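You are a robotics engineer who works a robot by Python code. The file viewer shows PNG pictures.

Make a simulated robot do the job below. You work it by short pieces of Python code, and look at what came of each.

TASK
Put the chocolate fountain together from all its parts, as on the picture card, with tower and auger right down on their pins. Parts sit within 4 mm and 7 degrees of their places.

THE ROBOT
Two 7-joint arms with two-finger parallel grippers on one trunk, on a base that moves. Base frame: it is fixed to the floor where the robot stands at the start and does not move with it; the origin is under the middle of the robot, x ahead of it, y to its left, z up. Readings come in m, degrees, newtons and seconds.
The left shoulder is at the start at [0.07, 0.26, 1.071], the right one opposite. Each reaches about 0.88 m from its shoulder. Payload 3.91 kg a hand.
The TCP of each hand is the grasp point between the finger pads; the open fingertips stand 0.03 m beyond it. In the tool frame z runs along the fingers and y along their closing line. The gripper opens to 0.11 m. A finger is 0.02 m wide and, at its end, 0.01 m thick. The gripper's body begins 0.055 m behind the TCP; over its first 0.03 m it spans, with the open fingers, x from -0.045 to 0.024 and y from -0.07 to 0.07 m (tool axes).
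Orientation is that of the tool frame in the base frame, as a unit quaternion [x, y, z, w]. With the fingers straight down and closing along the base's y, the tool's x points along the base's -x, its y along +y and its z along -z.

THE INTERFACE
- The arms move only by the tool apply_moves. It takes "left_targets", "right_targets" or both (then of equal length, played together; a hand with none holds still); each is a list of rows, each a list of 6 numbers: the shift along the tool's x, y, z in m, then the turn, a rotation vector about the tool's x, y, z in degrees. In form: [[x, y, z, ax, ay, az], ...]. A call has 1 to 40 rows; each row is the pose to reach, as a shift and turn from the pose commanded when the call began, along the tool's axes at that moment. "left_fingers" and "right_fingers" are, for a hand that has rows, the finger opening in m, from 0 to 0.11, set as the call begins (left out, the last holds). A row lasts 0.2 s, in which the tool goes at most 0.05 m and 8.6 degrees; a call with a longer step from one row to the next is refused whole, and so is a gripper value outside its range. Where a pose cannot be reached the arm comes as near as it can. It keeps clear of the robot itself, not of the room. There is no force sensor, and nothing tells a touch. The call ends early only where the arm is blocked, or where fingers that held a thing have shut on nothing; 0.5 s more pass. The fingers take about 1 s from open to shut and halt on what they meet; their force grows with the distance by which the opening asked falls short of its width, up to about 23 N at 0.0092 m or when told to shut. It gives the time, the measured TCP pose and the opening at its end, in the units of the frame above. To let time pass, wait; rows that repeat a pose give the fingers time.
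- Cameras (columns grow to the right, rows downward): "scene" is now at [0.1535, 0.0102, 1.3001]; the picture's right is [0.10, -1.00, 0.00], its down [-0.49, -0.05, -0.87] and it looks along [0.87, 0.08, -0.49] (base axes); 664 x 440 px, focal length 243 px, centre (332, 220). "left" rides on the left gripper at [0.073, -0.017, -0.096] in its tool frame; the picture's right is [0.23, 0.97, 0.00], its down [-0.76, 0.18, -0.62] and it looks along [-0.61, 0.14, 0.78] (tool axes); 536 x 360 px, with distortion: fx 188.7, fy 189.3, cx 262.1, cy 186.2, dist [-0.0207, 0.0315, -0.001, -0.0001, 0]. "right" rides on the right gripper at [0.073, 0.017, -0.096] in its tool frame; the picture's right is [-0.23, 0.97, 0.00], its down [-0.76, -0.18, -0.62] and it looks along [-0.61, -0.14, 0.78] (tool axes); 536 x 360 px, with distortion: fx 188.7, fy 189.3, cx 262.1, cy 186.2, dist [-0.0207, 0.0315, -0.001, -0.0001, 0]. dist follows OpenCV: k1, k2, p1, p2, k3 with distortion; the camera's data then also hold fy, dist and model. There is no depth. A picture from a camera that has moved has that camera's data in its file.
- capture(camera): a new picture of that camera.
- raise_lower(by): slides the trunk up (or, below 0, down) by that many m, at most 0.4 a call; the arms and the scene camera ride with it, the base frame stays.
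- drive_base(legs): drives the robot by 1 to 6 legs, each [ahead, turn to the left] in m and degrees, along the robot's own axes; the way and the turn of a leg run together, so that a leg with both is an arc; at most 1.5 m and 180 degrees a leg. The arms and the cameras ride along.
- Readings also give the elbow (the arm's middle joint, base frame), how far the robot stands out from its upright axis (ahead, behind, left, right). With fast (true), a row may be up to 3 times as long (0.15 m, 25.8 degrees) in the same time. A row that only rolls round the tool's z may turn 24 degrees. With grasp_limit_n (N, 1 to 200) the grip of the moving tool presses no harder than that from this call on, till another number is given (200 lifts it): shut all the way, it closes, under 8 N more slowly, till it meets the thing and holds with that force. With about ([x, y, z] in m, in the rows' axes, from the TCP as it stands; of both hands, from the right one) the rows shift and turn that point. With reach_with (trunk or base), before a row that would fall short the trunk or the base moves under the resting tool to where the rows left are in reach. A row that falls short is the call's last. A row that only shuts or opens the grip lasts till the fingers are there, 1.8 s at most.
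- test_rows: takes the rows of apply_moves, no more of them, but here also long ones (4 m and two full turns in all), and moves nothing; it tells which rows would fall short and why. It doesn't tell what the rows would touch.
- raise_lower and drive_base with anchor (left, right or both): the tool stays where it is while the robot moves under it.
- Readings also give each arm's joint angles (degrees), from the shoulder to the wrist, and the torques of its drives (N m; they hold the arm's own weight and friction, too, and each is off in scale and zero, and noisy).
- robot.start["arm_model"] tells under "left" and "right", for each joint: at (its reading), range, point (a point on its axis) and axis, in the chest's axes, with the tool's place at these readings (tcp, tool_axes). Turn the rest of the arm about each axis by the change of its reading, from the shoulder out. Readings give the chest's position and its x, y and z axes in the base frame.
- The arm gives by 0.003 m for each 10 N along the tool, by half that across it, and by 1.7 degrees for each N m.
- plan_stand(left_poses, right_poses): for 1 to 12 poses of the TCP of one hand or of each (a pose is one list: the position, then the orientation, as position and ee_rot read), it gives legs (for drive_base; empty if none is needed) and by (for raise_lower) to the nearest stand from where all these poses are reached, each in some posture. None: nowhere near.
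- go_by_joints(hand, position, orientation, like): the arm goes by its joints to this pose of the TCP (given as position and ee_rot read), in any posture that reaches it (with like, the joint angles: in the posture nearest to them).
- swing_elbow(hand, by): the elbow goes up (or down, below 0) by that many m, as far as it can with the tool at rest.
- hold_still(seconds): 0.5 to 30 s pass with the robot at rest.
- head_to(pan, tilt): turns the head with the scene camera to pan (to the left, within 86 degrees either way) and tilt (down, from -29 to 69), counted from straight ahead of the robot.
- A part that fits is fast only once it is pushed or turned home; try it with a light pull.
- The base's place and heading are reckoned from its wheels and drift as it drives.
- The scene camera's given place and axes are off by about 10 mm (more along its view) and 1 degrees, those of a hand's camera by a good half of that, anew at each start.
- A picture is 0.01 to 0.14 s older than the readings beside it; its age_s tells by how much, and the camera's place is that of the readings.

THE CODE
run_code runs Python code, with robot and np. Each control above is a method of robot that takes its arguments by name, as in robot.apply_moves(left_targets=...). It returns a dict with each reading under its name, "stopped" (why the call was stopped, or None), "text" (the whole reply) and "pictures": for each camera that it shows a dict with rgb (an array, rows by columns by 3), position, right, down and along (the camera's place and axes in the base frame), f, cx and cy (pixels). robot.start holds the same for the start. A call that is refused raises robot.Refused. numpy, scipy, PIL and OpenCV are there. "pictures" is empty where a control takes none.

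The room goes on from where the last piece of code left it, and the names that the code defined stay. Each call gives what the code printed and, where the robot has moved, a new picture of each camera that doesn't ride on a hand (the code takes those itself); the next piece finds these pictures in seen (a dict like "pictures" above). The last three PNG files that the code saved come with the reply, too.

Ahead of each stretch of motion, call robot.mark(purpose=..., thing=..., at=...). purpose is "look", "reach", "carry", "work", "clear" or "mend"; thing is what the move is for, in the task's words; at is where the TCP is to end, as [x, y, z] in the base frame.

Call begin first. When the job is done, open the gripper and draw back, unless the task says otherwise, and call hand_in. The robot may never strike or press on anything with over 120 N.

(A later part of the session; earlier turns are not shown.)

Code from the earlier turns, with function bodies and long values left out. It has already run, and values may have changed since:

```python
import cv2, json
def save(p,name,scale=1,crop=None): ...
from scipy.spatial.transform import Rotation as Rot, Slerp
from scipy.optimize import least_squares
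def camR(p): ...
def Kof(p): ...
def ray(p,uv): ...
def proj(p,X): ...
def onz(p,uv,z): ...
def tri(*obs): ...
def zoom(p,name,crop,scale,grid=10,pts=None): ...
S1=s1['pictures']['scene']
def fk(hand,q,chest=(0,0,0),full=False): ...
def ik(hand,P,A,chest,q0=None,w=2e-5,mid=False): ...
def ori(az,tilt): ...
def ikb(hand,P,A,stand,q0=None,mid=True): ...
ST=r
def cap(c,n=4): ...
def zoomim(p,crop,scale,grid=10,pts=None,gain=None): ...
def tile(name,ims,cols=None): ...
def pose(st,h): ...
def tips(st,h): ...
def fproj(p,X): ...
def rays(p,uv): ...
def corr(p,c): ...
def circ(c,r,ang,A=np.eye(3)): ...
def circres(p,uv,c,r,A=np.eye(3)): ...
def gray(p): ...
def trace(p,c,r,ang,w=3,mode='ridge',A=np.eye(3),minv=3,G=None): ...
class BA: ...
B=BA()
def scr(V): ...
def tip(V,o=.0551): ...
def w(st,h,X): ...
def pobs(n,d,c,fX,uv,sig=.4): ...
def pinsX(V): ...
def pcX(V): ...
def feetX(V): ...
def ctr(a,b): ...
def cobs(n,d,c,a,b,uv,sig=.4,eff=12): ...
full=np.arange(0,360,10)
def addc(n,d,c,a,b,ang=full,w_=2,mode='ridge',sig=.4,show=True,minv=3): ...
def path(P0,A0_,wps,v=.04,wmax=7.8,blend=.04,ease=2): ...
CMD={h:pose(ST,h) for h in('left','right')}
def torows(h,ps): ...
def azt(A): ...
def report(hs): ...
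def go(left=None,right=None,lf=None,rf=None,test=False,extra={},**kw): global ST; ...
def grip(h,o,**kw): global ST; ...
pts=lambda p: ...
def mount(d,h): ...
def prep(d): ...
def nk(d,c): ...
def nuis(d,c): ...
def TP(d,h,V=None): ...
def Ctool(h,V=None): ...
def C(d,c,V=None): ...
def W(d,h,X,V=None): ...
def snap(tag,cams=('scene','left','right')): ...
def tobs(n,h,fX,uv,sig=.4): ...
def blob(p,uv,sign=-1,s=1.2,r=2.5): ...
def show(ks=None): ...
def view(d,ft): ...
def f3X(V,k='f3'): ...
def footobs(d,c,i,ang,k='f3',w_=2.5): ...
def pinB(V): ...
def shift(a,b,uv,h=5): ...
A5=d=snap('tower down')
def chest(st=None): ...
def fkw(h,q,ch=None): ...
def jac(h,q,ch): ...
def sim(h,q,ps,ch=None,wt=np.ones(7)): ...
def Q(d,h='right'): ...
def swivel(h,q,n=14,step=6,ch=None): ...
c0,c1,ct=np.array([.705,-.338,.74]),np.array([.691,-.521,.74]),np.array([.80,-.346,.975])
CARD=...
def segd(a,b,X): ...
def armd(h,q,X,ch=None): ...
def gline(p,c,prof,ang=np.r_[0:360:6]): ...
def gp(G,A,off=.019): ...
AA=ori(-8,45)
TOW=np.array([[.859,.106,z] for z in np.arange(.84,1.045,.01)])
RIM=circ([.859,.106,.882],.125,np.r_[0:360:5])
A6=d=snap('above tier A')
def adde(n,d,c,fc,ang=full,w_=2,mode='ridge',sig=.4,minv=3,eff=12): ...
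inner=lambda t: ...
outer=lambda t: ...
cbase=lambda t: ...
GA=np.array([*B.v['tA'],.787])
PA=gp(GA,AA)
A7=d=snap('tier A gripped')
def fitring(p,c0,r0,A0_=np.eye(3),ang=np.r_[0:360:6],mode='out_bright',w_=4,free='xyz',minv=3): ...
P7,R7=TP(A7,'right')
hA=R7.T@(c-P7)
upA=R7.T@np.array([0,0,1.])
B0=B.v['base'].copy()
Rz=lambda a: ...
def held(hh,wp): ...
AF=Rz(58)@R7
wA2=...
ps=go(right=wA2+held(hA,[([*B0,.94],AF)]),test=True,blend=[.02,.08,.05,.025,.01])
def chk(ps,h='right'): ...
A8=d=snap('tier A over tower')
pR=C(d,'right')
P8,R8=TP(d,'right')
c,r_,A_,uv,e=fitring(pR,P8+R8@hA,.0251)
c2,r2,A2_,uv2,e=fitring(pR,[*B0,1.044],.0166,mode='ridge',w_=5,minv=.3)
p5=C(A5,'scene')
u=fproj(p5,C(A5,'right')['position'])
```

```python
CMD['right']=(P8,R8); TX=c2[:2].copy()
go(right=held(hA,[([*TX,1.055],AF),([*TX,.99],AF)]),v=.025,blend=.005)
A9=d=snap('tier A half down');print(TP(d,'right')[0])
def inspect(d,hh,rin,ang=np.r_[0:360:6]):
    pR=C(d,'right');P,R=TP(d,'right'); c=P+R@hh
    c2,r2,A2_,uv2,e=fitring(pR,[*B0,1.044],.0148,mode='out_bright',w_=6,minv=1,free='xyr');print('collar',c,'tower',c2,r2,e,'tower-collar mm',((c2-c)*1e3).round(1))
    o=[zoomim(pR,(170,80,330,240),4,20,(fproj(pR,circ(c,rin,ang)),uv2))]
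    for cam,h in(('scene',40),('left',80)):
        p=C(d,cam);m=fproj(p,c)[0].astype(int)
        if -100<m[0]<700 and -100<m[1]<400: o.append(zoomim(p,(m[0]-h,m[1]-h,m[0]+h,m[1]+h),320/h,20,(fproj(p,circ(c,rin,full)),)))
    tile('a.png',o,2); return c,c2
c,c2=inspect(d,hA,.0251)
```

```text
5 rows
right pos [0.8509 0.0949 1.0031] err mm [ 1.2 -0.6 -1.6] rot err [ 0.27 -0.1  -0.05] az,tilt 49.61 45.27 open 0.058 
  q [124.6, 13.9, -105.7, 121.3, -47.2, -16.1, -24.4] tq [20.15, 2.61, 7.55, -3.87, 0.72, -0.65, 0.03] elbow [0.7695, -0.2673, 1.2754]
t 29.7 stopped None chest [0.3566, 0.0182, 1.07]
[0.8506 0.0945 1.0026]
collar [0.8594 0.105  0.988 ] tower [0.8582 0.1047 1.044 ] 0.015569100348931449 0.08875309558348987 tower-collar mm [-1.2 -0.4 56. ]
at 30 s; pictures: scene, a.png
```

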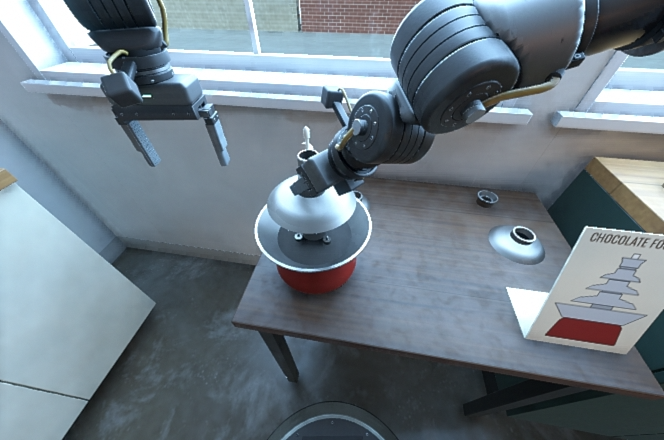

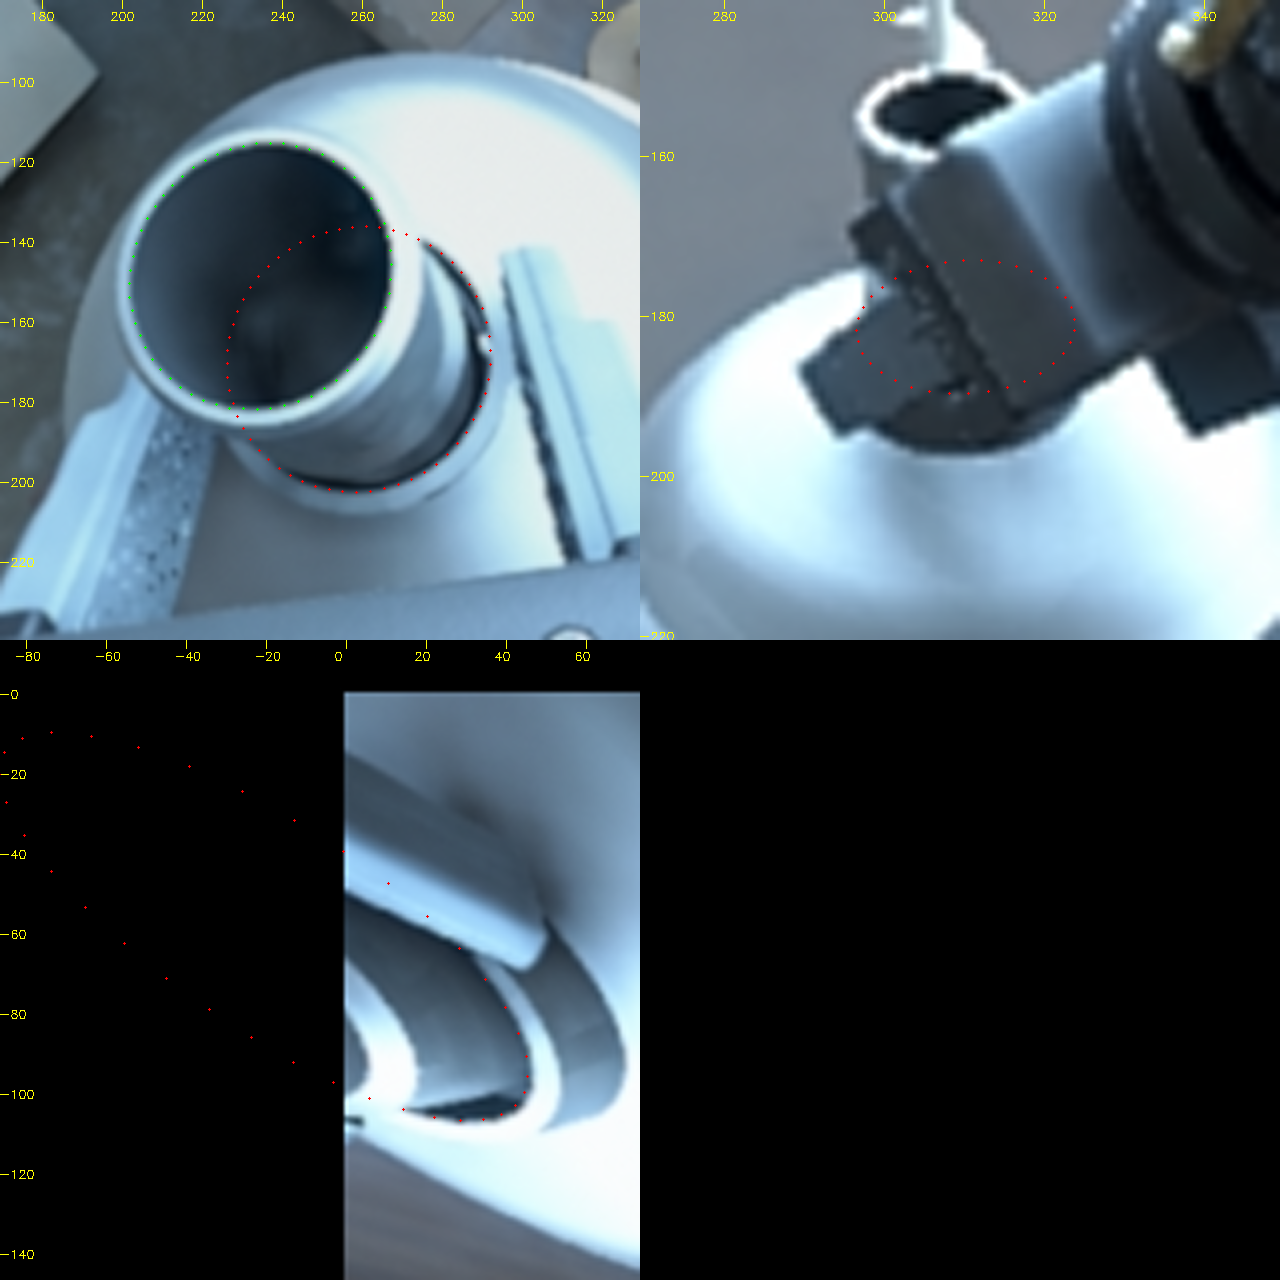

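```python
def rel(h,dp,**kw):
    P,A=CMD[h]; go(**{h:[(P+dp,A)]},**kw)
def lag(h='right'): return (pose(ST,h)[0]-CMD[h][0])[2]
CMD['right']=TP(A9,'right'); P,A=CMD['right']
go(right=[(P+[-.0012,-.0004,-.003],A),(P+[-.0012,-.0004,-.014],A)],v=.008,blend=.001)
if lag()<.0025:
    rel('right',[0,0,-.032],v=.012)
A10=d=snap('tier A down');print(TP(d,'right')[0])
c,c2=inspect(d,hA,.0251)
```

```text
4 rows
right pos [0.8492 0.0957 0.9901] err mm [-0.2  1.6  1.5] rot err [0.1 0.  0. ] az,tilt 49.61 45.27 open 0.058 
  q [123.0, 13.6, -106.3, 121.9, -47.0, -18.3, -24.5] tq [19.74, 2.79, 7.17, -3.3, 0.82, -0.81, -0.04] elbow [0.7751, -0.2642, 1.2668]
t 30.8 stopped None chest [0.3566, 0.0182, 1.07]
5 rows
right pos [0.8495 0.0963 0.9582] err mm [0.1 2.2 1.6] rot err [0.1 0.  0. ] az,tilt 49.61 45.27 open 0.058 
  q [119.1, 12.6, -107.9, 122.6, -46.4, -23.2, -25.4] tq [20.46, 1.69, 7.38, -2.73, 0.79, -0.7, 0.04] elbow [0.7871, -0.2556, 1.2436]
t 32.8 stopped None chest [0.3566, 0.0182, 1.07]
[0.8497 0.0965 0.9584]
collar [0.8585 0.107  0.9438] tower [0.8592 0.1062 1.044 ] 0.015927021163213054 0.11844554587279964 tower-collar mm [  0.6  -0.8 100.2]
at 33 s; pictures: scene, a.png
```

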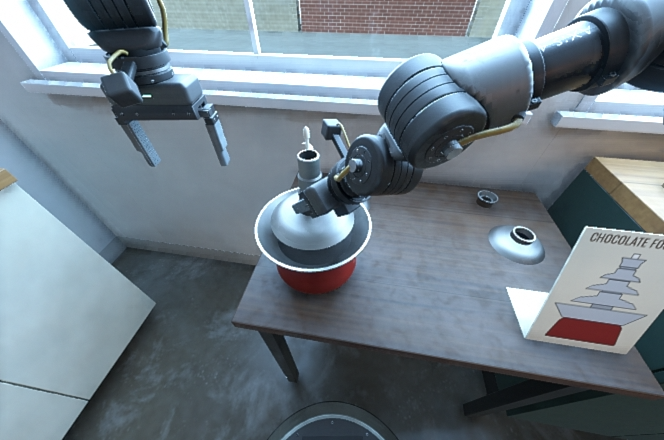

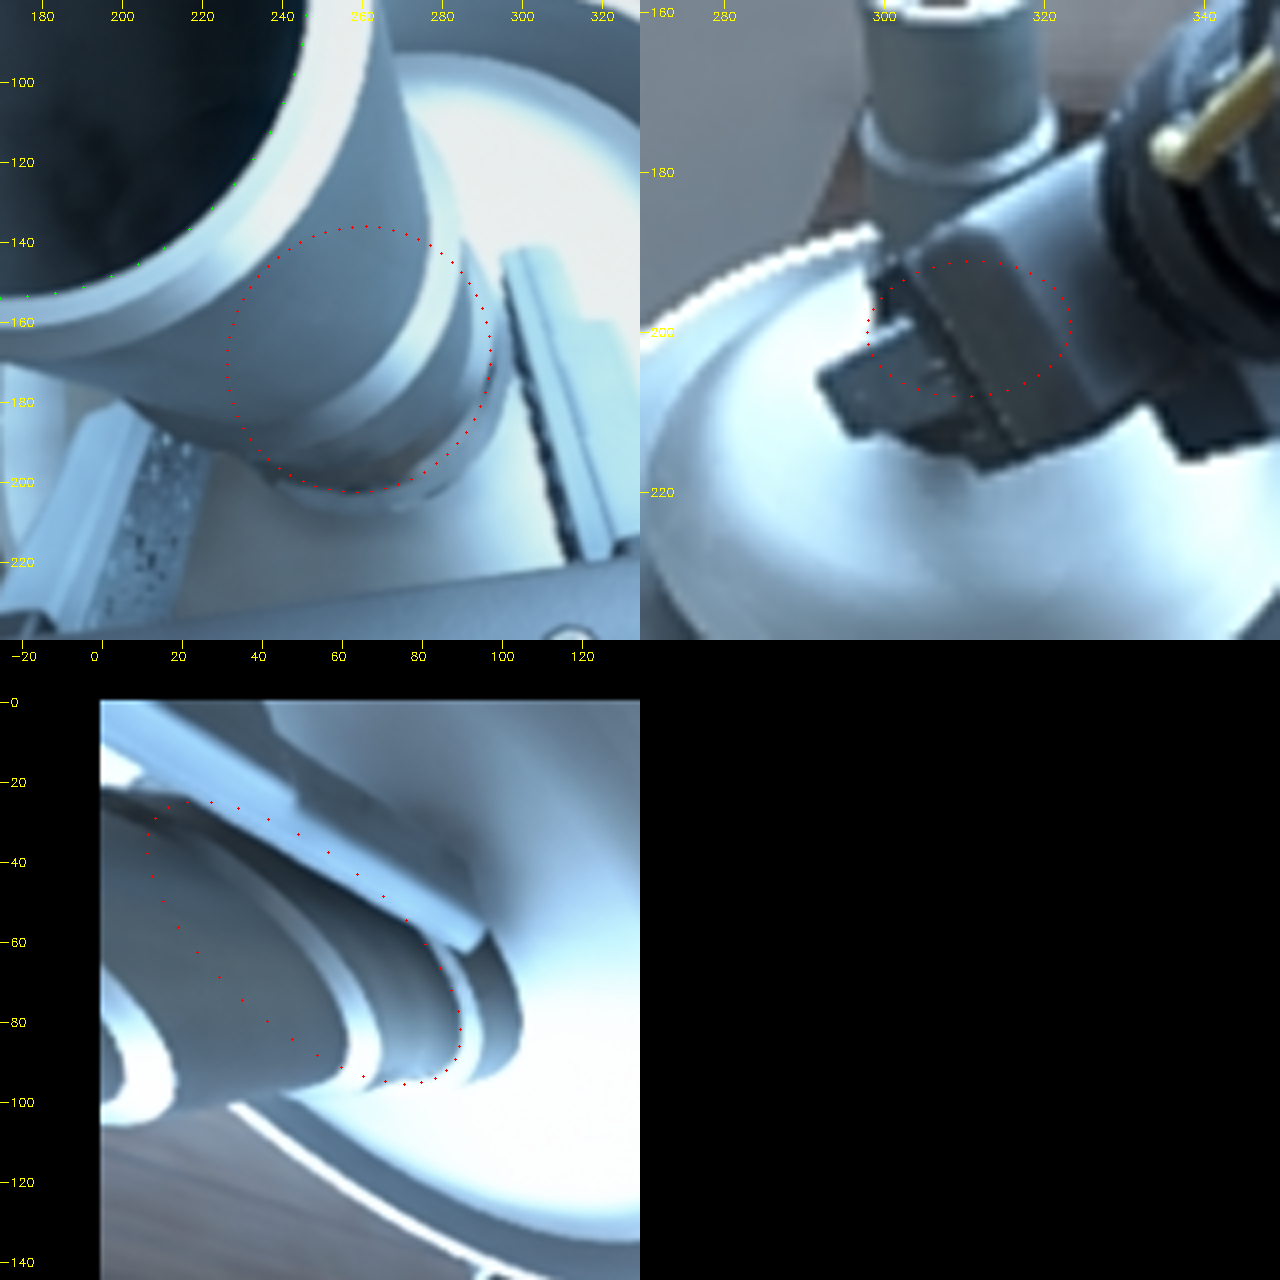

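```python
rel('right',[.0003,-.0005,-.0045],v=.006)
A11=d=snap('tier A seat',('right',));P,R=TP(d,'right');print(P+R@hA)
```

```text
2 rows
right pos [0.8502 0.0949 0.9566] err mm [0.5 1.3 4.5] rot err [ 0.1  -0.24 -0.07] az,tilt 49.54 45.42 open 0.058 
  q [118.8, 12.7, -108.0, 122.8, -46.4, -23.9, -25.6] tq [18.57, 1.13, 6.27, -1.07, 0.7, -0.06, 0.01] elbow [0.7889, -0.2588, 1.2413]
t 33.4 stopped None chest [0.3564, 0.0179, 1.0701]
[0.8592 0.1058 0.9413]
at 33 s; pictures: scene
```

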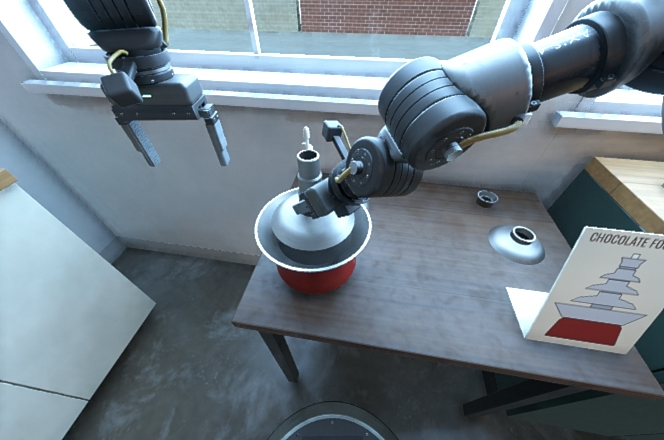

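```python
P,A=CMD['right'];GB=np.array([*B.v['tB'],.7815]);q0=np.array(ST['right_joint angles'])
back=P-.085*A[:,2]
for dz in(0,.1):
  ch=(chest()[0]+[0,0,dz],chest()[1])
  for az,tl in((0,0),(0,15),(-30,15),(-30,30),(-60,15),(-60,30),(-60,45),(-80,30),(50,20),(70,20),(70,35)):
    Ab=ori(az,tl);Pb=gp(GB,Ab)
    qs_=sim('right',q0,path(P+[0,0,dz],A,[(back,A),(Pb+[0,0,.2],Ab),(Pb,Ab)]),ch);q=qs_[-1]
    print(dz,az,tl,q.round(0),'err',np.linalg.norm(fkw('right',q,ch)[0]-Pb).round(3),armd('right',q,CARD,ch).round(3),fkw('right',q,ch)[2][3].round(2))
# arm thickness check on the last scene picture
p=C(A10,'scene');_,_,jp=fkw('right',Q(A10));im=p['rgb'].copy();im=cv2.resize(im,None,fx=2,fy=2,interpolation=cv2.INTER_CUBIC)
def sph(p,X,r_):
    v=X-p['position'];v/=np.linalg.norm(v);a=np.cross(v,[0,0,1]);a/=np.linalg.norm(a);return fproj(p,circ(X,r_,np.r_[0:360:4],np.array([a,np.cross(v,a),v]).T))
o=[]
for d_ in(A10,A7):
    p=C(d_,'scene');_,_,jp=fkw('right',Q(d_));o.append(zoomim(p,(260,0,664,280),2.5,0,tuple(sph(p,X,.06) for X in(jp[3],(jp[3]+jp[4])/2,jp[4],jp[5]))))
tile('a.png',o,1)
```

```text
0 0 0 [ 112.   47. -136.   78.  -64.   20.  -56.] err 0.0 [0.182 0.139 0.164 0.155] [ 0.74 -0.47  1.15]
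0 0 15 [ 114.   59. -133.   94.  -56.    1.  -50.] err 0.0 [0.193 0.112 0.109 0.112] [ 0.69 -0.52  1.14]
0 -30 15 [ 114.   53. -135.   94.  -60.   -2.  -16.] err 0.0 [0.193 0.12  0.115 0.116] [ 0.71 -0.5   1.15]
0 -30 30 [ 114.   56. -136.  106.  -57.  -24.   -9.] err 0.0 [0.192 0.088 0.069 0.07 ] [ 0.7  -0.51  1.14]
0 -60 15 [ 113.   47. -137.   90.  -65.    2.   16.] err 0.0 [0.192 0.132 0.134 0.135] [ 0.74 -0.47  1.16]
0 -60 30 [ 113.   41. -141.   98.  -67.  -14.   29.] err 0.0 [0.194 0.114 0.105 0.105] [ 0.75 -0.44  1.17]
0 -60 45 [ 110.   32. -147.  102.  -73.  -26.   45.] err 0.0 [0.183 0.101 0.092 0.092] [ 0.78 -0.39  1.16]
0 -80 30 [ 112.   33. -145.   89.  -70.   -2.   46.] err 0.0 [0.191 0.133 0.141 0.14 ] [ 0.78 -0.4   1.17]
0 50 20 [ 112.   63. -131.   86.  -50.   18. -108.] err 0.0 [0.189 0.101 0.115 0.123] [ 0.67 -0.54  1.12]
0 70 20 [ 110.   59. -132.   78.  -53.   29. -131.] err 0.0 [0.179 0.11  0.137 0.146] [ 0.69 -0.52  1.13]
0 70 35 [ 104.   65. -126.   75.  -44.   39. -134.] err 0.0 [0.175 0.076 0.108 0.131] [ 0.66 -0.55  1.1 ]
0.1 0 0 [  99.   45. -137.   72.  -52.   17.  -54.] err 0.0 [0.219 0.158 0.165 0.155] [ 0.75 -0.46  1.19]
0.1 0 15 [ 100.   56. -134.   88.  -42.   -3.  -52.] err 0.0 [0.228 0.123 0.11  0.112] [ 0.71 -0.51  1.19]
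0.1 -30 15 [ 101.   50. -137.   88.  -47.   -6.  -17.] err 0.0 [0.23  0.132 0.116 0.116] [ 0.73 -0.49  1.2 ]
0.1 -30 30 [ 101.   52. -140.   99.  -43.  -29.  -12.] err 0.0 [0.227 0.092 0.07  0.07 ] [ 0.73 -0.5   1.19]
0.1 -60 15 [ 101.   44. -140.   84.  -53.   -2.   17.] err 0.0 [0.231 0.147 0.135 0.135] [ 0.76 -0.45  1.2 ]
0.1 -60 30 [ 101.   37. -146.   91.  -55.  -18.   30.] err 0.0 [0.231 0.125 0.105 0.105] [ 0.78 -0.42  1.21]
0.1 -60 45 [  96.   30. -147.   92.  -66.  -31.   45.] err 0.0 [0.207 0.113 0.092 0.092] [ 0.8  -0.37  1.18]
0.1 -80 30 [  99.   31. -147.   81.  -61.   -5.   47.] err 0.0 [0.223 0.148 0.141 0.14 ] [ 0.8  -0.38  1.2 ]
0.1 50 20 [  96.   60. -131.   80.  -37.   16. -109.] err 0.0 [0.22  0.115 0.116 0.123] [ 0.69 -0.53  1.17]
0.1 70 20 [  95.   56. -131.   72.  -40.   27. -130.] err 0.0 [0.211 0.127 0.138 0.146] [ 0.71 -0.51  1.17]
0.1 70 35 [  88.   61. -125.   68.  -30.   39. -133.] err 0.0 [0.198 0.09  0.107 0.131] [ 0.68 -0.53  1.14]
at 33 s; pictures: a.png
```

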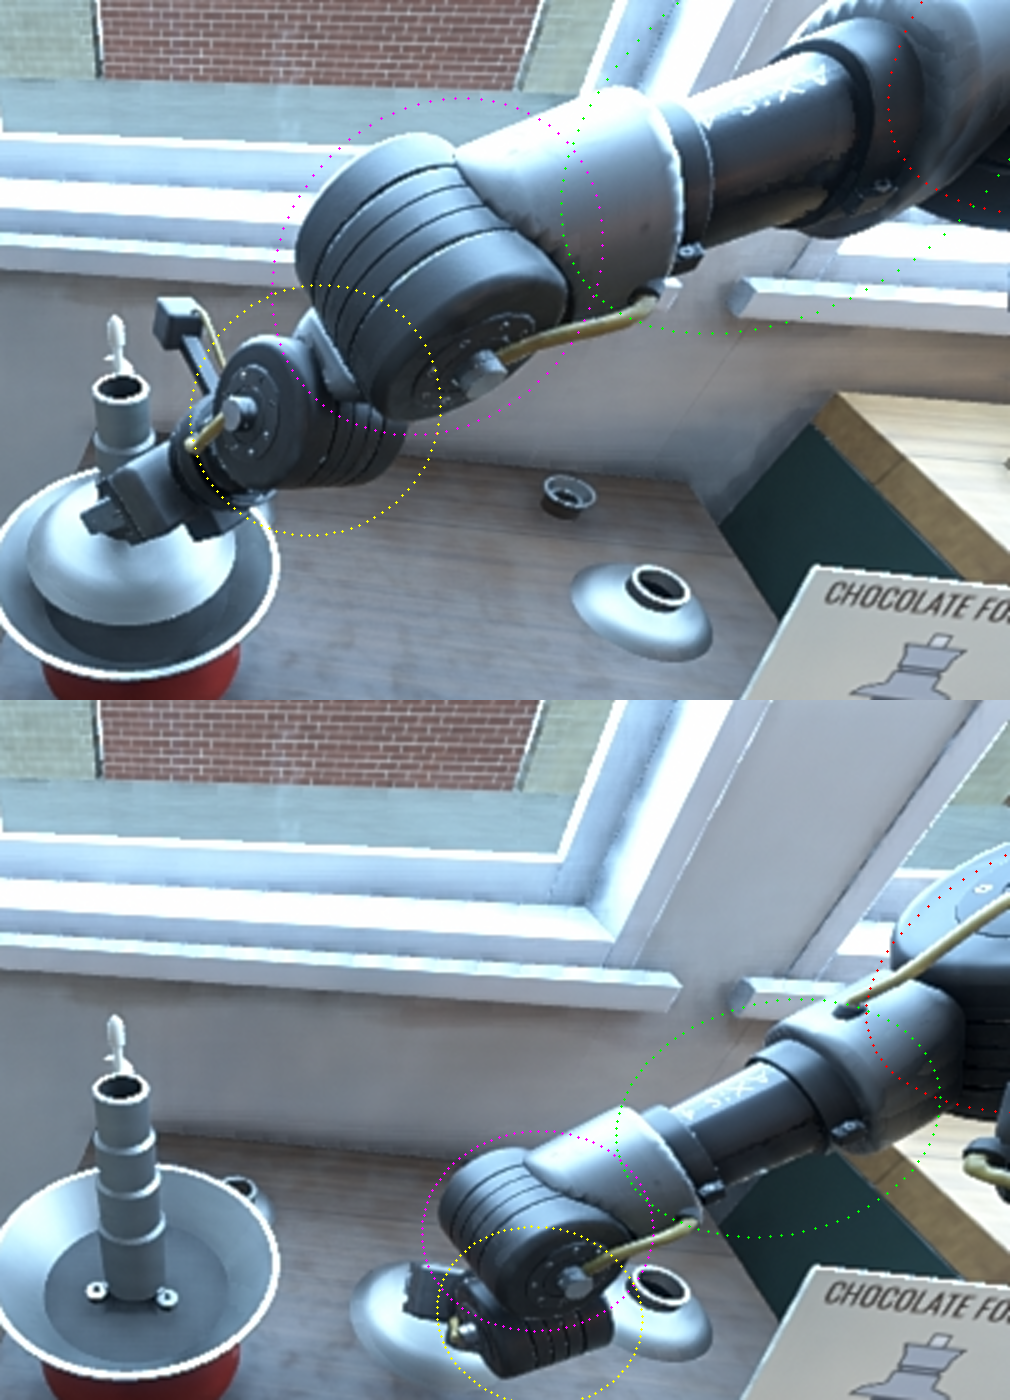

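```python
from scipy.spatial import cKDTree
def box(x,y,z,s=.008):
    g=[np.linspace(a,b,max(2,int(abs(b-a)/s)+1)) for a,b in(x,y,z)]; return np.stack(np.meshgrid(*g),-1).reshape(-1,3)
def handpts(h,o):
    sg=1 if h=='right' else -1
    return np.r_[box((-.01,.01),(o/2,o/2+.015),(-.055,.03)),box((-.01,.01),(-o/2,-o/2-.015),(-.055,.03)),box((-.045,.024),(-.07,.07),(-.105,-.055)),box((.06,.11),(0,sg*.036),(-.135,-.09))]
def cyl(c,r_,z0,z1): return np.concatenate([circ([*c,z],r_,np.r_[0:360:15]) for z in np.arange(z0,z1+1e-6,.005)])
g=np.linspace(0,1,30)
CARD=np.array([c0+a*(c1-c0)+b*(ct-c0) for a in g for b in g]+[np.array([.82,-.345,.74])+a*(c1-c0)+b*(ct-[.82,-.345,.74]) for a in g for b in g])
pS=C(A10,'scene');print('counter',onz(pS,(597,157),.9),onz(pS,(597,157),.92),'wall',onz(pS,(298,170),.74),onz(pS,(535,193),.74))
print('sill',tri((corr(S1,B.v['scene']),(49,62)),(pS,(21,81))))
OB={'card':CARD,'fount':np.r_[cyl(B0,.0185,1.004,1.044),cyl(B0,.0215,.964,1.004),cyl(B0,.025,.942,.964),cyl(B0,.086,.897,.9),RIM],'counter':box((.6,1.25),(-.6,-.6),(.75,.92),.01),'auger':cyl([1.13,.165],.015,.74,.985)}
def chk(ps,h='right',o=.08,step=2):
    T={k:cKDTree(v) for k,v in OB.items()};hp=handpts(h,o)
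    for (p,a),q in list(zip(ps[h],sim(h,ST[h+'_joint angles'],ps[h])))[::-step][::-1]:
        print(p.round(3),q.round(0),' '.join('%s %.3f/%.3f'%(k,T[k].query(p+hp@a.T)[0].min(),armd(h,q,v)[:3].min()-.06) for k,v in OB.items()))
AB=ori(-30,15);GB=np.array([*B.v['tB'],.780]);PB=gp(GB,AB)
P,A=CMD['right']
wB=[(P-.09*A[:,2],A),([.86,-.12,1.02],None),([.95,-.33,.97],None),(PB+[0,0,.10],AB),(PB+[0,0,.045],AB)]
bl=[.02,.08,.06,.02]
ps=go(right=wB+[(PB,AB)],test=True,blend=bl+[.01]);chk(ps,step=1)
```

```text
counter [ 1.1523 -0.642   0.9   ] [ 1.1164 -0.6046  0.92  ] wall [1.2442 0.225  0.74  ] [ 1.1851 -0.5868  0.74  ]
sill (array([1.2976, 1.1381, 0.9954]), [array([-0.6, -0.6]), array([0.7, 0.7])])
20 rows: every row is in reach
[0.843 0.085 0.963] [ 120.   14. -108.  125.  -47.  -23.  -24.] card 0.307/0.205 fount 0.015/0.092 counter 0.565/0.347 auger 0.231/0.357
[0.828 0.068 0.985] [ 124.   16. -106.  129.  -48.  -21.  -21.] card 0.293/0.217 fount 0.021/0.121 counter 0.552/0.346 auger 0.251/0.383
[0.813 0.046 1.01 ] [ 128.   20. -105.  133.  -49.  -18.  -18.] card 0.276/0.231 fount 0.038/0.157 counter 0.536/0.344 auger 0.275/0.414
[0.819 0.012 1.016] [ 131.   24. -106.  135.  -51.  -15.  -14.] card 0.248/0.236 fount 0.045/0.178 counter 0.507/0.339 auger 0.292/0.427
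[ 0.831 -0.026  1.017] [ 132.   28. -107.  136.  -53.  -11.  -12.] card 0.218/0.237 fount 0.061/0.197 counter 0.475/0.332 auger 0.311/0.436
[ 0.842 -0.063  1.018] [ 134.   33. -109.  136.  -55.   -8.  -11.] card 0.190/0.228 fount 0.088/0.216 counter 0.445/0.324 auger 0.324/0.446
[ 0.855 -0.1    1.017] [ 135.   37. -111.  134.  -57.   -5.  -11.] card 0.161/0.210 fount 0.113/0.235 counter 0.416/0.315 auger 0.329/0.454
[ 0.868 -0.136  1.013] [ 135.   40. -113.  133.  -59.   -3.  -11.] card 0.133/0.192 fount 0.122/0.253 counter 0.388/0.305 auger 0.337/0.461
[ 0.882 -0.171  1.007] [ 136.   43. -116.  130.  -62.   -1.  -12.] card 0.106/0.174 fount 0.138/0.271 counter 0.357/0.295 auger 0.350/0.467
[ 0.897 -0.206  0.999] [ 135.   46. -118.  126.  -64.    1.  -13.] card 0.084/0.158 fount 0.161/0.289 counter 0.327/0.286 auger 0.366/0.472
[ 0.912 -0.241  0.991] [ 135.   48. -120.  122.  -66.    2.  -14.] card 0.069/0.144 fount 0.189/0.309 counter 0.298/0.278 auger 0.386/0.478
[ 0.927 -0.276  0.983] [ 134.   49. -123.  117.  -68.    3.  -16.] card 0.068/0.134 fount 0.222/0.323 counter 0.269/0.271 auger 0.410/0.486
[ 0.94  -0.311  0.972] [ 133.   50. -125.  111.  -69.    4.  -17.] card 0.073/0.127 fount 0.252/0.336 counter 0.235/0.265 auger 0.437/0.495
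[ 0.948 -0.344  0.956] [ 132.   51. -127.  106.  -70.    5.  -18.] card 0.074/0.119 fount 0.272/0.347 counter 0.199/0.257 auger 0.461/0.506
[ 0.952 -0.376  0.936] [ 130.   52. -129.  102.  -71.    5.  -18.] card 0.072/0.110 fount 0.293/0.357 counter 0.167/0.248 auger 0.486/0.518
[ 0.954 -0.408  0.913] [ 127.   53. -131.   98.  -71.    5.  -18.] card 0.068/0.102 fount 0.315/0.367 counter 0.135/0.216 auger 0.509/0.532
[ 0.955 -0.427  0.884] [ 124.   53. -132.   95.  -70.    4.  -17.] card 0.066/0.089 fount 0.329/0.369 counter 0.110/0.186 auger 0.521/0.539
[ 0.955 -0.428  0.845] [ 119.   54. -133.   95.  -66.    1.  -17.] card 0.063/0.068 fount 0.323/0.354 counter 0.107/0.165 auger 0.521/0.535
[ 0.955 -0.428  0.814] [ 116.   54. -133.   94.  -62.   -1.  -16.] card 0.060/0.058 fount 0.319/0.344 counter 0.100/0.152 auger 0.521/0.534
[ 0.955 -0.428  0.798] [ 114.   54. -134.   94.  -61.   -2.  -16.] card 0.059/0.055 fount 0.318/0.340 counter 0.100/0.146 auger 0.521/0.533
at 33 s; pictures: scene
```

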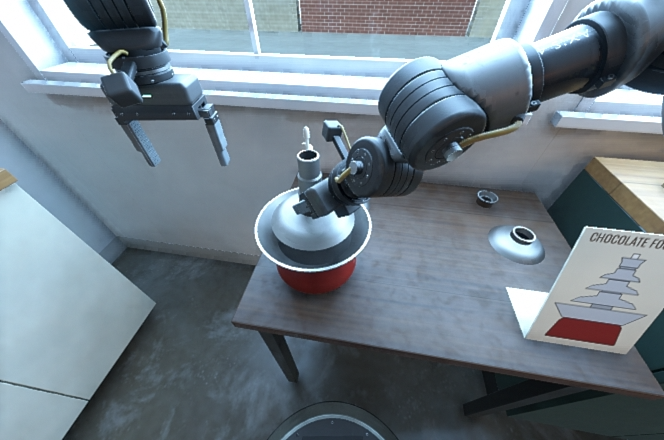

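```python
fl=lambda v:[float(x) for x in v]
robot.mark(purpose='clear',thing='large tier',at=fl(wB[0][0]))
grip('right',.08)
robot.mark(purpose='reach',thing='middle tier',at=fl(PB))
go(right=wB,blend=bl)
A12=d=snap('above tier B');print(TP(d,'right')[0])
pR=C(d,'right')
c,r_,A_,uv,e=fitring(pR,[*B.v['tB'],.780],.0222);print('collar',c,e)
tile('a.png',[zoomim(pR,(0,0,536,280),2.6,20,(uv,gline(pR,B.v['cr'],[B.v['crc']])[0]))])
```

```text
right pos [0.849  0.0939 0.9533] err mm [-0.7  0.3  1.2] rot err [ 0.1  -0.24 -0.07] az,tilt 49.54 45.42 open 0.0798 
  q [118.6, 12.7, -108.1, 123.0, -46.4, -24.2, -25.6] tq [19.59, 2.56, 6.97, -2.57, 0.69, -0.5, -0.02] elbow [0.7892, -0.253, 1.241]
t 34.2 stopped None chest [0.3565, 0.0181, 1.07]
19 rows
right pos [ 0.957  -0.4256  0.8442] err mm [2.2 2.2 0.8] rot err [ 0.3  -0.07  0.12] az,tilt -29.88 14.91 open 0.0798 
  q [117.5, 54.3, -129.7, 94.2, -67.4, 0.2, -17.2] tq [19.27, -6.08, 7.01, -1.33, 0.17, -0.23, 0.01] elbow [0.7026, -0.506, 1.1625]
t 38.5 stopped None chest [0.3564, 0.0182, 1.0701]
[ 0.9567 -0.4253  0.8434]
collar [ 0.9581 -0.4301  0.7794] 0.10121088619961902
at 39 s; pictures: scene, a.png
```

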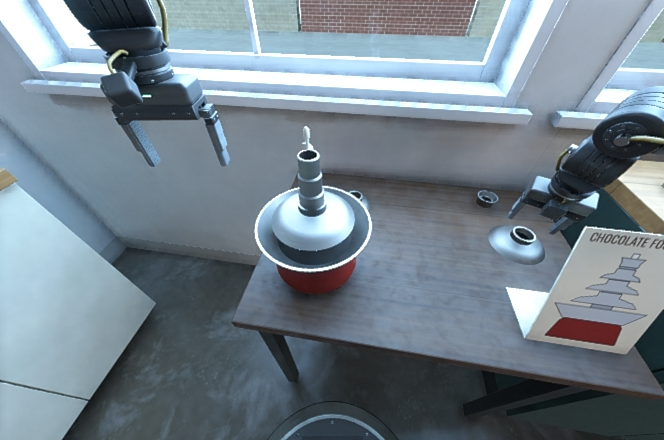

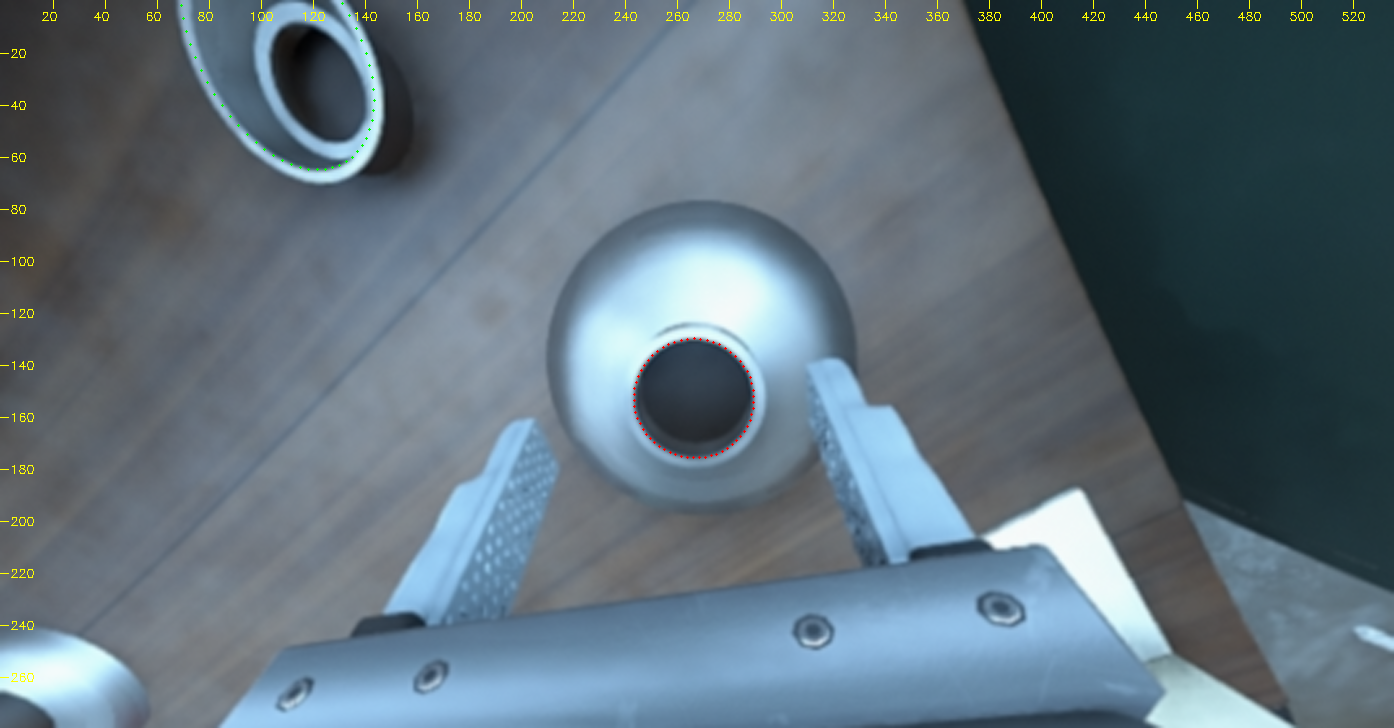

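```python
CMD['right']=TP(A12,'right')
PB=gp([c[0],c[1],.780],AB)
go(right=[(PB,AB)],v=.025)
grip('right',0.0)
A13=d=snap('tier B gripped',('right',));P7,R7=TP(d,'right')
pR=C(d,'right');c,r_,A_,uv,e=fitring(pR,c,.0222);hB=R7.T@(c-P7);print('collar',c,e,hB)
tile('a.png',[zoomim(pR,(150,60,380,260),3,20,(uv,))])
CMD['right']=(P7,R7);AF=Rz(60)@R7
wB2=held(hB,[([c[0],c[1],.86],R7),([.955,-.33,.96],Rz(5)@R7),([.90,-.04,1.11],Rz(42)@R7),([*B0,1.11],AF),([*B0,1.072],AF)])
bl=[.04,.06,.05,.025]
ps=go(right=wB2+held(hB,[([*B0,.982],AF)]),test=True,blend=bl+[.01]);chk(ps,o=.052)
```

```text
4 rows
right pos [ 0.9527 -0.4278  0.8073] err mm [-1.1 -0.1  8.9] rot err [-1.32 -0.35  0.03] az,tilt -29.98 15.99 open 0.0801 
  q [109.6, 55.5, -124.6, 93.6, -67.1, -5.5, -18.1] tq [11.31, -4.07, 3.24, 0.67, 0.66, 1.09, 0.18] elbow [0.707, -0.5083, 1.1336]
t 39.7 stopped None chest [0.3538, 0.0211, 1.0723]
right pos [ 0.9528 -0.4271  0.8095] err mm [-1.   0.6 11.1] rot err [-0.45 -0.84 -0.31] az,tilt -30.31 15.95 open 0.0055 
  q [109.8, 56.1, -124.2, 94.0, -66.9, -5.5, -17.7] tq [9.51, -4.1, 2.67, 0.16, 0.34, 0.71, -0.13] elbow [0.7042, -0.5108, 1.1331]
t 44.8 stopped None chest [0.3534, 0.0209, 1.072]
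collar [ 0.9532 -0.4333  0.7866] 0.6608427164215405 [-0.0023  0.0054  0.023 ]
23 rows: every row is in reach
[ 0.952 -0.427  0.825] [ 111.   56. -124.   94.  -69.   -4.  -18.] card 0.057/0.056 fount 0.317/0.344 counter 0.104/0.158 auger 0.520/0.533
[ 0.953 -0.415  0.889] [ 119.   55. -122.   95.  -76.    0.  -17.] card 0.062/0.087 fount 0.316/0.358 counter 0.124/0.200 auger 0.510/0.528
[ 0.953 -0.363  0.944] [ 123.   49. -119.   97.  -81.    5.  -13.] card 0.073/0.126 fount 0.282/0.345 counter 0.190/0.252 auger 0.466/0.495
[ 0.949 -0.303  0.991] [ 128.   42. -117.   99.  -83.   11.   -9.] card 0.088/0.172 fount 0.253/0.334 counter 0.256/0.290 auger 0.421/0.464
[ 0.936 -0.237  1.028] [ 130.   36. -113.  102.  -83.   16.   -9.] card 0.125/0.218 fount 0.222/0.294 counter 0.329/0.314 auger 0.375/0.439
[ 0.922 -0.17   1.063] [ 133.   29. -109.  101.  -83.   21.  -11.] card 0.180/0.243 fount 0.191/0.263 counter 0.405/0.335 auger 0.338/0.421
[ 0.909 -0.103  1.098] [ 135.   22. -106.   97.  -83.   26.  -15.] card 0.242/0.258 fount 0.155/0.245 counter 0.477/0.351 auger 0.303/0.413
[ 0.894 -0.034  1.127] [ 137.   13. -104.   90.  -82.   31.  -20.] card 0.305/0.274 fount 0.099/0.237 counter 0.545/0.367 auger 0.285/0.411
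[0.873 0.039 1.133] [ 137.    5. -101.   86.  -80.   33.  -23.] card 0.361/0.284 fount 0.058/0.221 counter 0.608/0.382 auger 0.280/0.402
[0.854 0.105 1.125] [ 137.   -2. -100.   81.  -77.   34.  -27.] card 0.410/0.292 fount 0.050/0.207 counter 0.662/0.394 auger 0.266/0.393
[0.853 0.108 1.051] [ 129.   -1. -100.   90.  -73.   24.  -19.] card 0.384/0.271 fount 0.002/0.133 counter 0.642/0.385 auger 0.244/0.343
[0.853 0.108 1.005] [ 125.   -1. -101.   94.  -71.   18.  -16.] card 0.373/0.256 fount 0.001/0.088 counter 0.631/0.381 auger 0.226/0.317
at 45 s; pictures: scene, a.png
```

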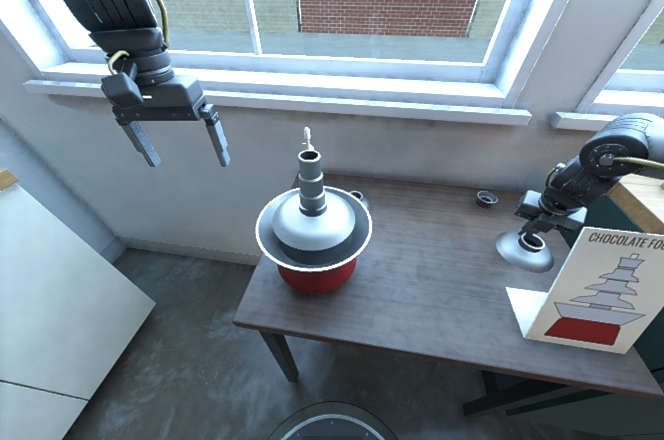

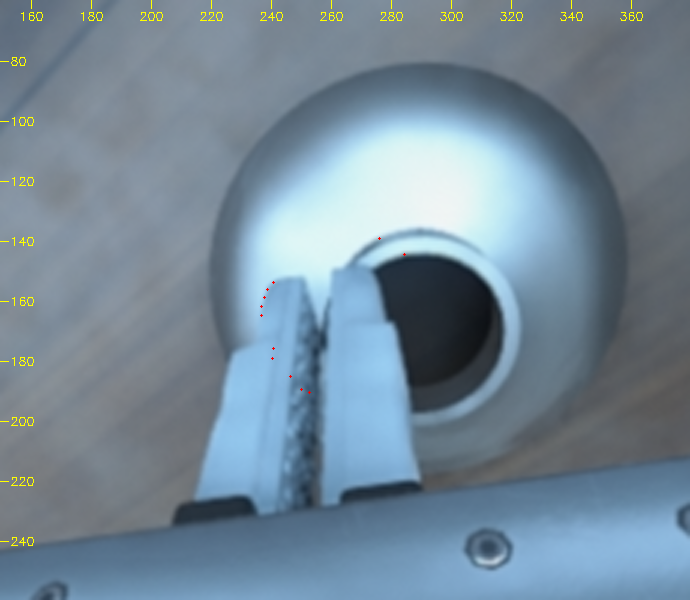

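```python
A14=d=snap('mishap')
def Jrad(h,q): return jac(h,np.array(q,float),chest())[2]*180/np.pi
t12=np.array(A12['st']['right_joint torques'])
for q,t in(([109.6,55.5,-124.6,93.6,-67.1,-5.5,-18.1],[11.31,-4.07,3.24,0.67,0.66,1.09,0.18]),(ST['right_joint angles'],ST['right_joint torques'])):
    J=Jrad('right',q);dt=np.array(t)-t12;Wt=1/np.array([1,1,.5,.5,.12,.12,.08])
    F=np.linalg.lstsq(-J.T*Wt[:,None],dt*Wt,rcond=None)[0];print('wrench',F,'res',(dt+J.T@F).round(2))
print(fkw('right',Q(d))[2]);print(ST['text'])
pS=C(d,'scene');p12=C(A12,'scene')
tile('a.png',[zoomim(p12,(470,110,664,290),4,20,gain=.7),zoomim(pS,(470,110,664,290),4,20,gain=.7)])
tile('b.png',[zoomim(d['right'],(0,0,536,360),2.6,20)])
tile('c.png',[zoomim(pS,(485,195,575,280),11,10,gain=.8)])
```

```text
wrench [ 3.7689 -0.4543 16.6837 -0.9339  1.1022 -0.2194] res [-0.1   0.04  0.05 -0.   -0.   -0.   -0.  ]
wrench [ 0.3218  0.4801 19.3848 -0.4671  0.5488 -0.3394] res [-0.88  0.33  0.4  -0.04 -0.01 -0.01 -0.  ]
[[ 0.4409 -0.1593  1.0726]
 [ 0.4478 -0.2314  1.0727]
 [ 0.5162 -0.3194  1.0944]
 [ 0.7    -0.5082  1.1359]
 [ 0.8931 -0.3937  1.0697]
 [ 0.9068 -0.3991  0.9935]
 [ 0.9199 -0.4068  0.9407]]
t: 44.8
left_position: [0.8379, 0.3102, 1.0606]
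left_ee_rot: [-0.048, 0.999, -0.001, 0.0]
left_opening: 0.1102
left_joint angles: [135.2, 27.2, -115.5, 97.0, -83.6, 38.8, 152.9]
left_joint torques: [18.62, -3.57, 6.51, -4.31, 0.15, -0.12, -0.11]
left_elbow: [0.6397, 0.4564, 1.3113]
right_position: [0.9528, -0.4271, 0.8095]
right_ee_rot: [0.956, -0.259, 0.134, 0.036]
right_opening: 0.0055
right_joint angles: [109.8, 56.1, -124.2, 94.0, -66.9, -5.5, -17.7]
right_joint torques: [9.51, -4.1, 2.67, 0.16, 0.34, 0.71, -0.13]
right_elbow: [0.7042, -0.5108, 1.1331]
right joints allow a turn about the tool's z of: [190.0, -160.0]
trunk travel left (down, up): [-0.581, 0.359]
robot x, y, heading: [0.3572, 0.0199, 5.4]
stands out: [0.596, 0.284, 0.488, 0.638]
chest position: [0.3534, 0.0209, 1.072]
chest axes: [[0.9954, 0.0959, 0.002], [-0.0959, 0.9954, -0.0017], [-0.0022, 0.0015, 1.0]]
head pan, tilt: [0.0, 45.9]
at 45 s; pictures: a.png, b.png, c.png
```

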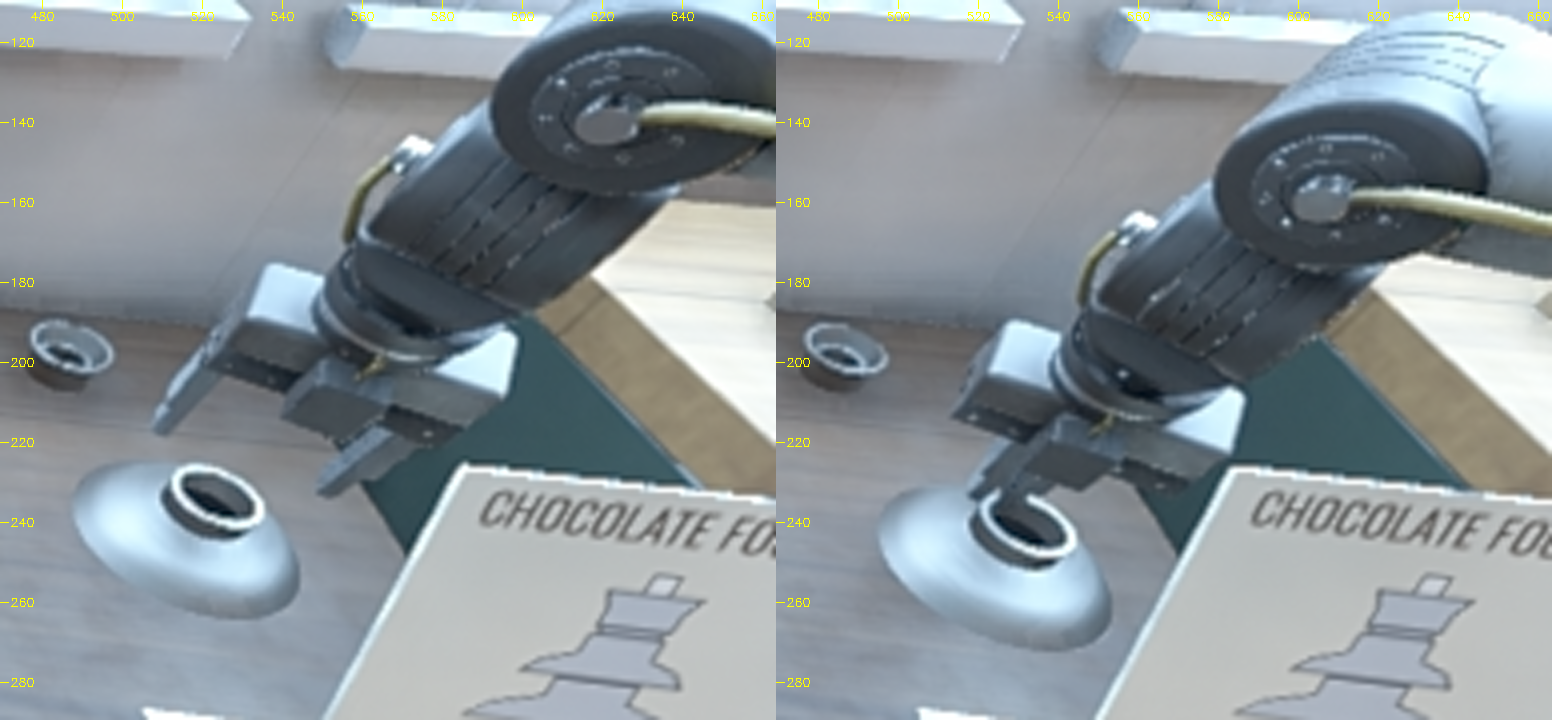

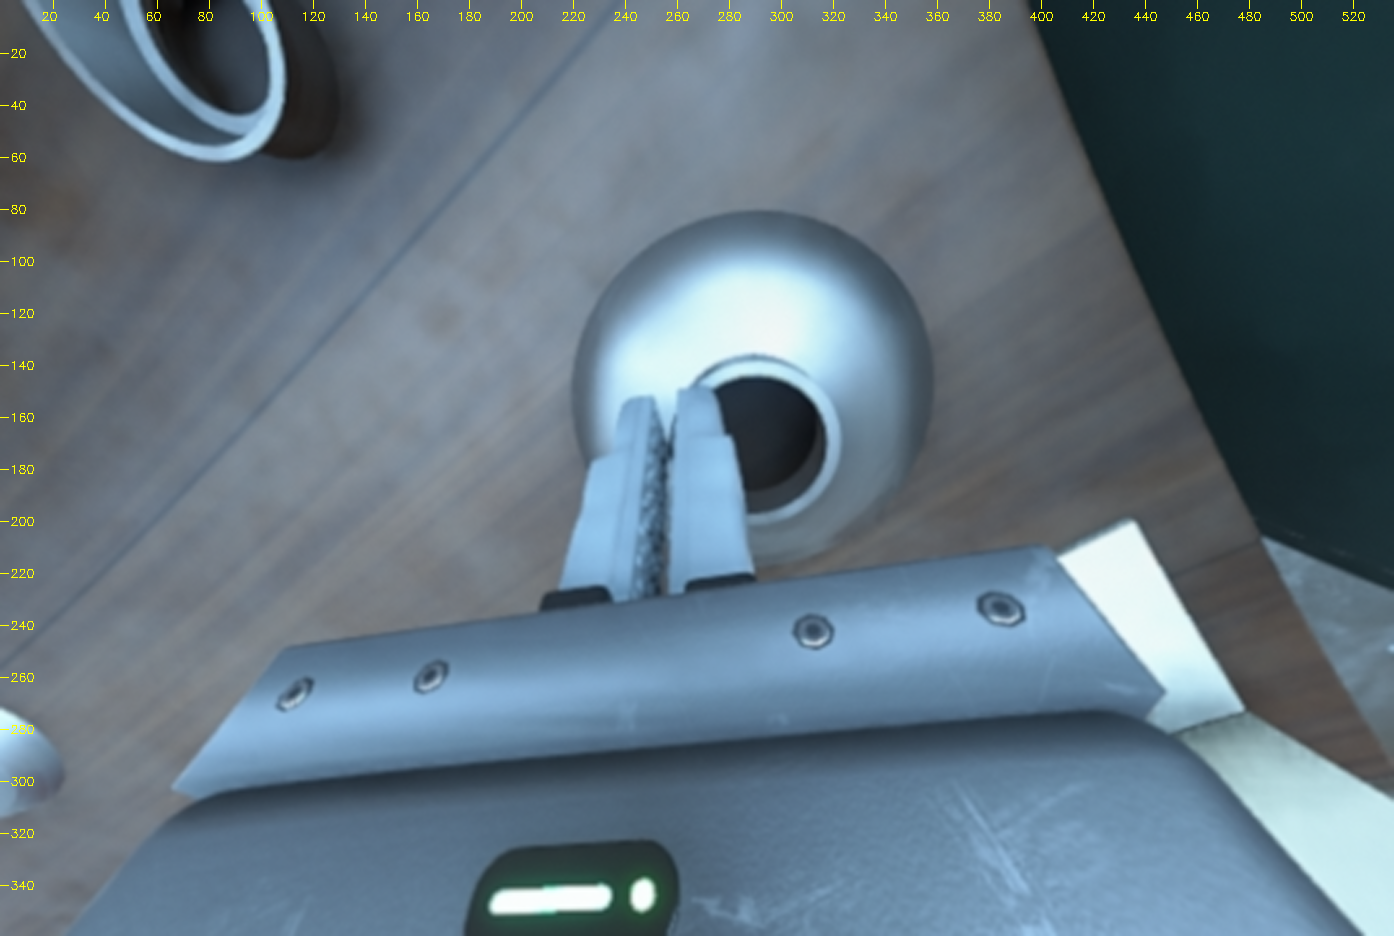

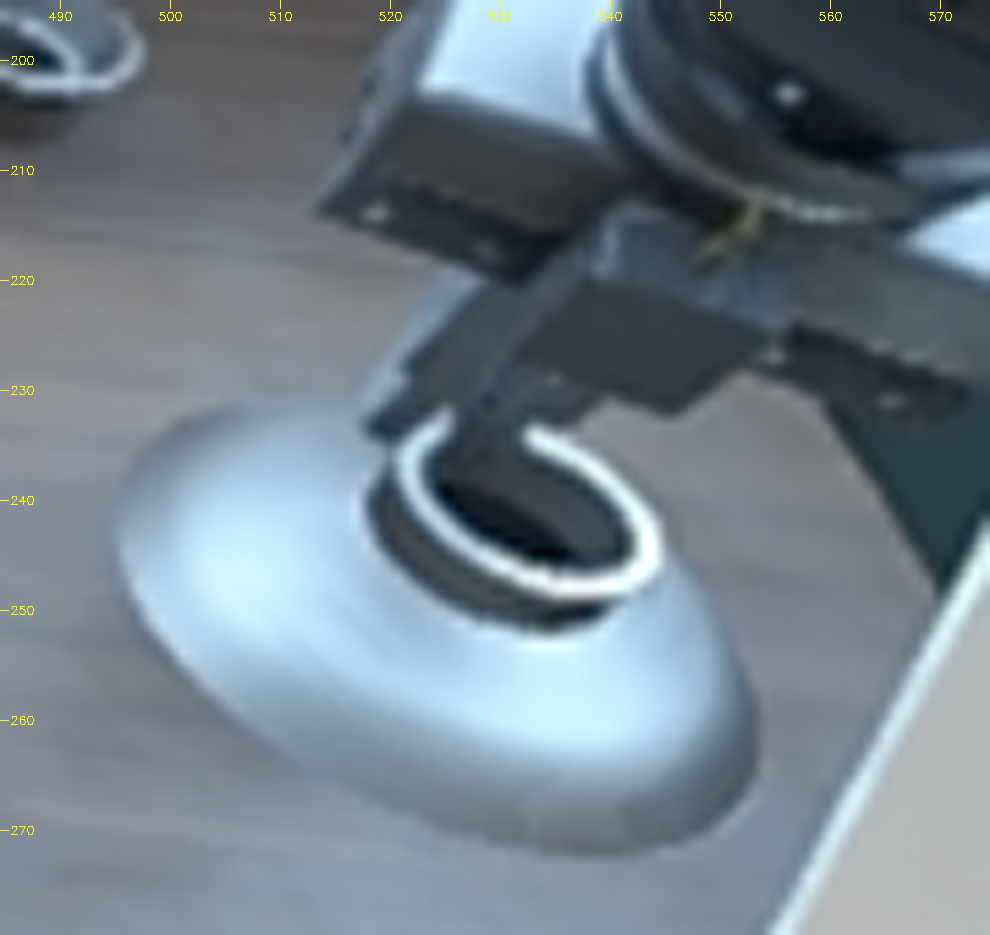

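```python
pR=C(A14,'right');cn=onz(pR,(287,170),.7795)
cn,r_,A_,uv,e=fitring(pR,cn,.0222,ang=np.r_[-220:-20:6],free='xy');print('tier now',cn,e)
CMD['right']=(PB,AB)
PB=gp([cn[0],cn[1],.780],AB)
robot.mark(purpose='mend',thing='middle tier',at=fl(PB))
go(right=[(CMD['right'][0]+[0,0,.028],AB),(PB+[0,0,.035],AB)],rf=.08,v=.025,ease=1,blend=.008)
A15=d=snap('above tier B again');print(TP(d,'right')[0])
pR=C(d,'right')
c,r_,A_,uv,e=fitring(pR,cn,.0222,w_=6);print('collar',c,e,len(uv))
tile('a.png',[zoomim(pR,(100,30,436,260),3,20,(uv,))])
```

```text
tier now [ 0.9363 -0.4431  0.7795] 0.09481288533521164
3 rows
right pos [ 0.9318 -0.4411  0.8346] err mm [-0.2 -0.4  1.2] rot err [-0.07 -0.35 -0.41] az,tilt -30.41 15.34 open 0.0797 
  q [114.4, 60.4, -123.4, 98.4, -71.6, -4.6, -18.3] tq [17.12, -6.91, 7.45, -1.29, 0.17, -0.09, -0.04] elbow [0.6779, -0.5281, 1.142]
t 45.9 stopped None chest [0.3564, 0.0178, 1.071]
[ 0.9313 -0.4409  0.8342]
collar [ 0.9366 -0.4423  0.78  ] 0.08959881708968183 60
at 46 s; pictures: scene, a.png
```

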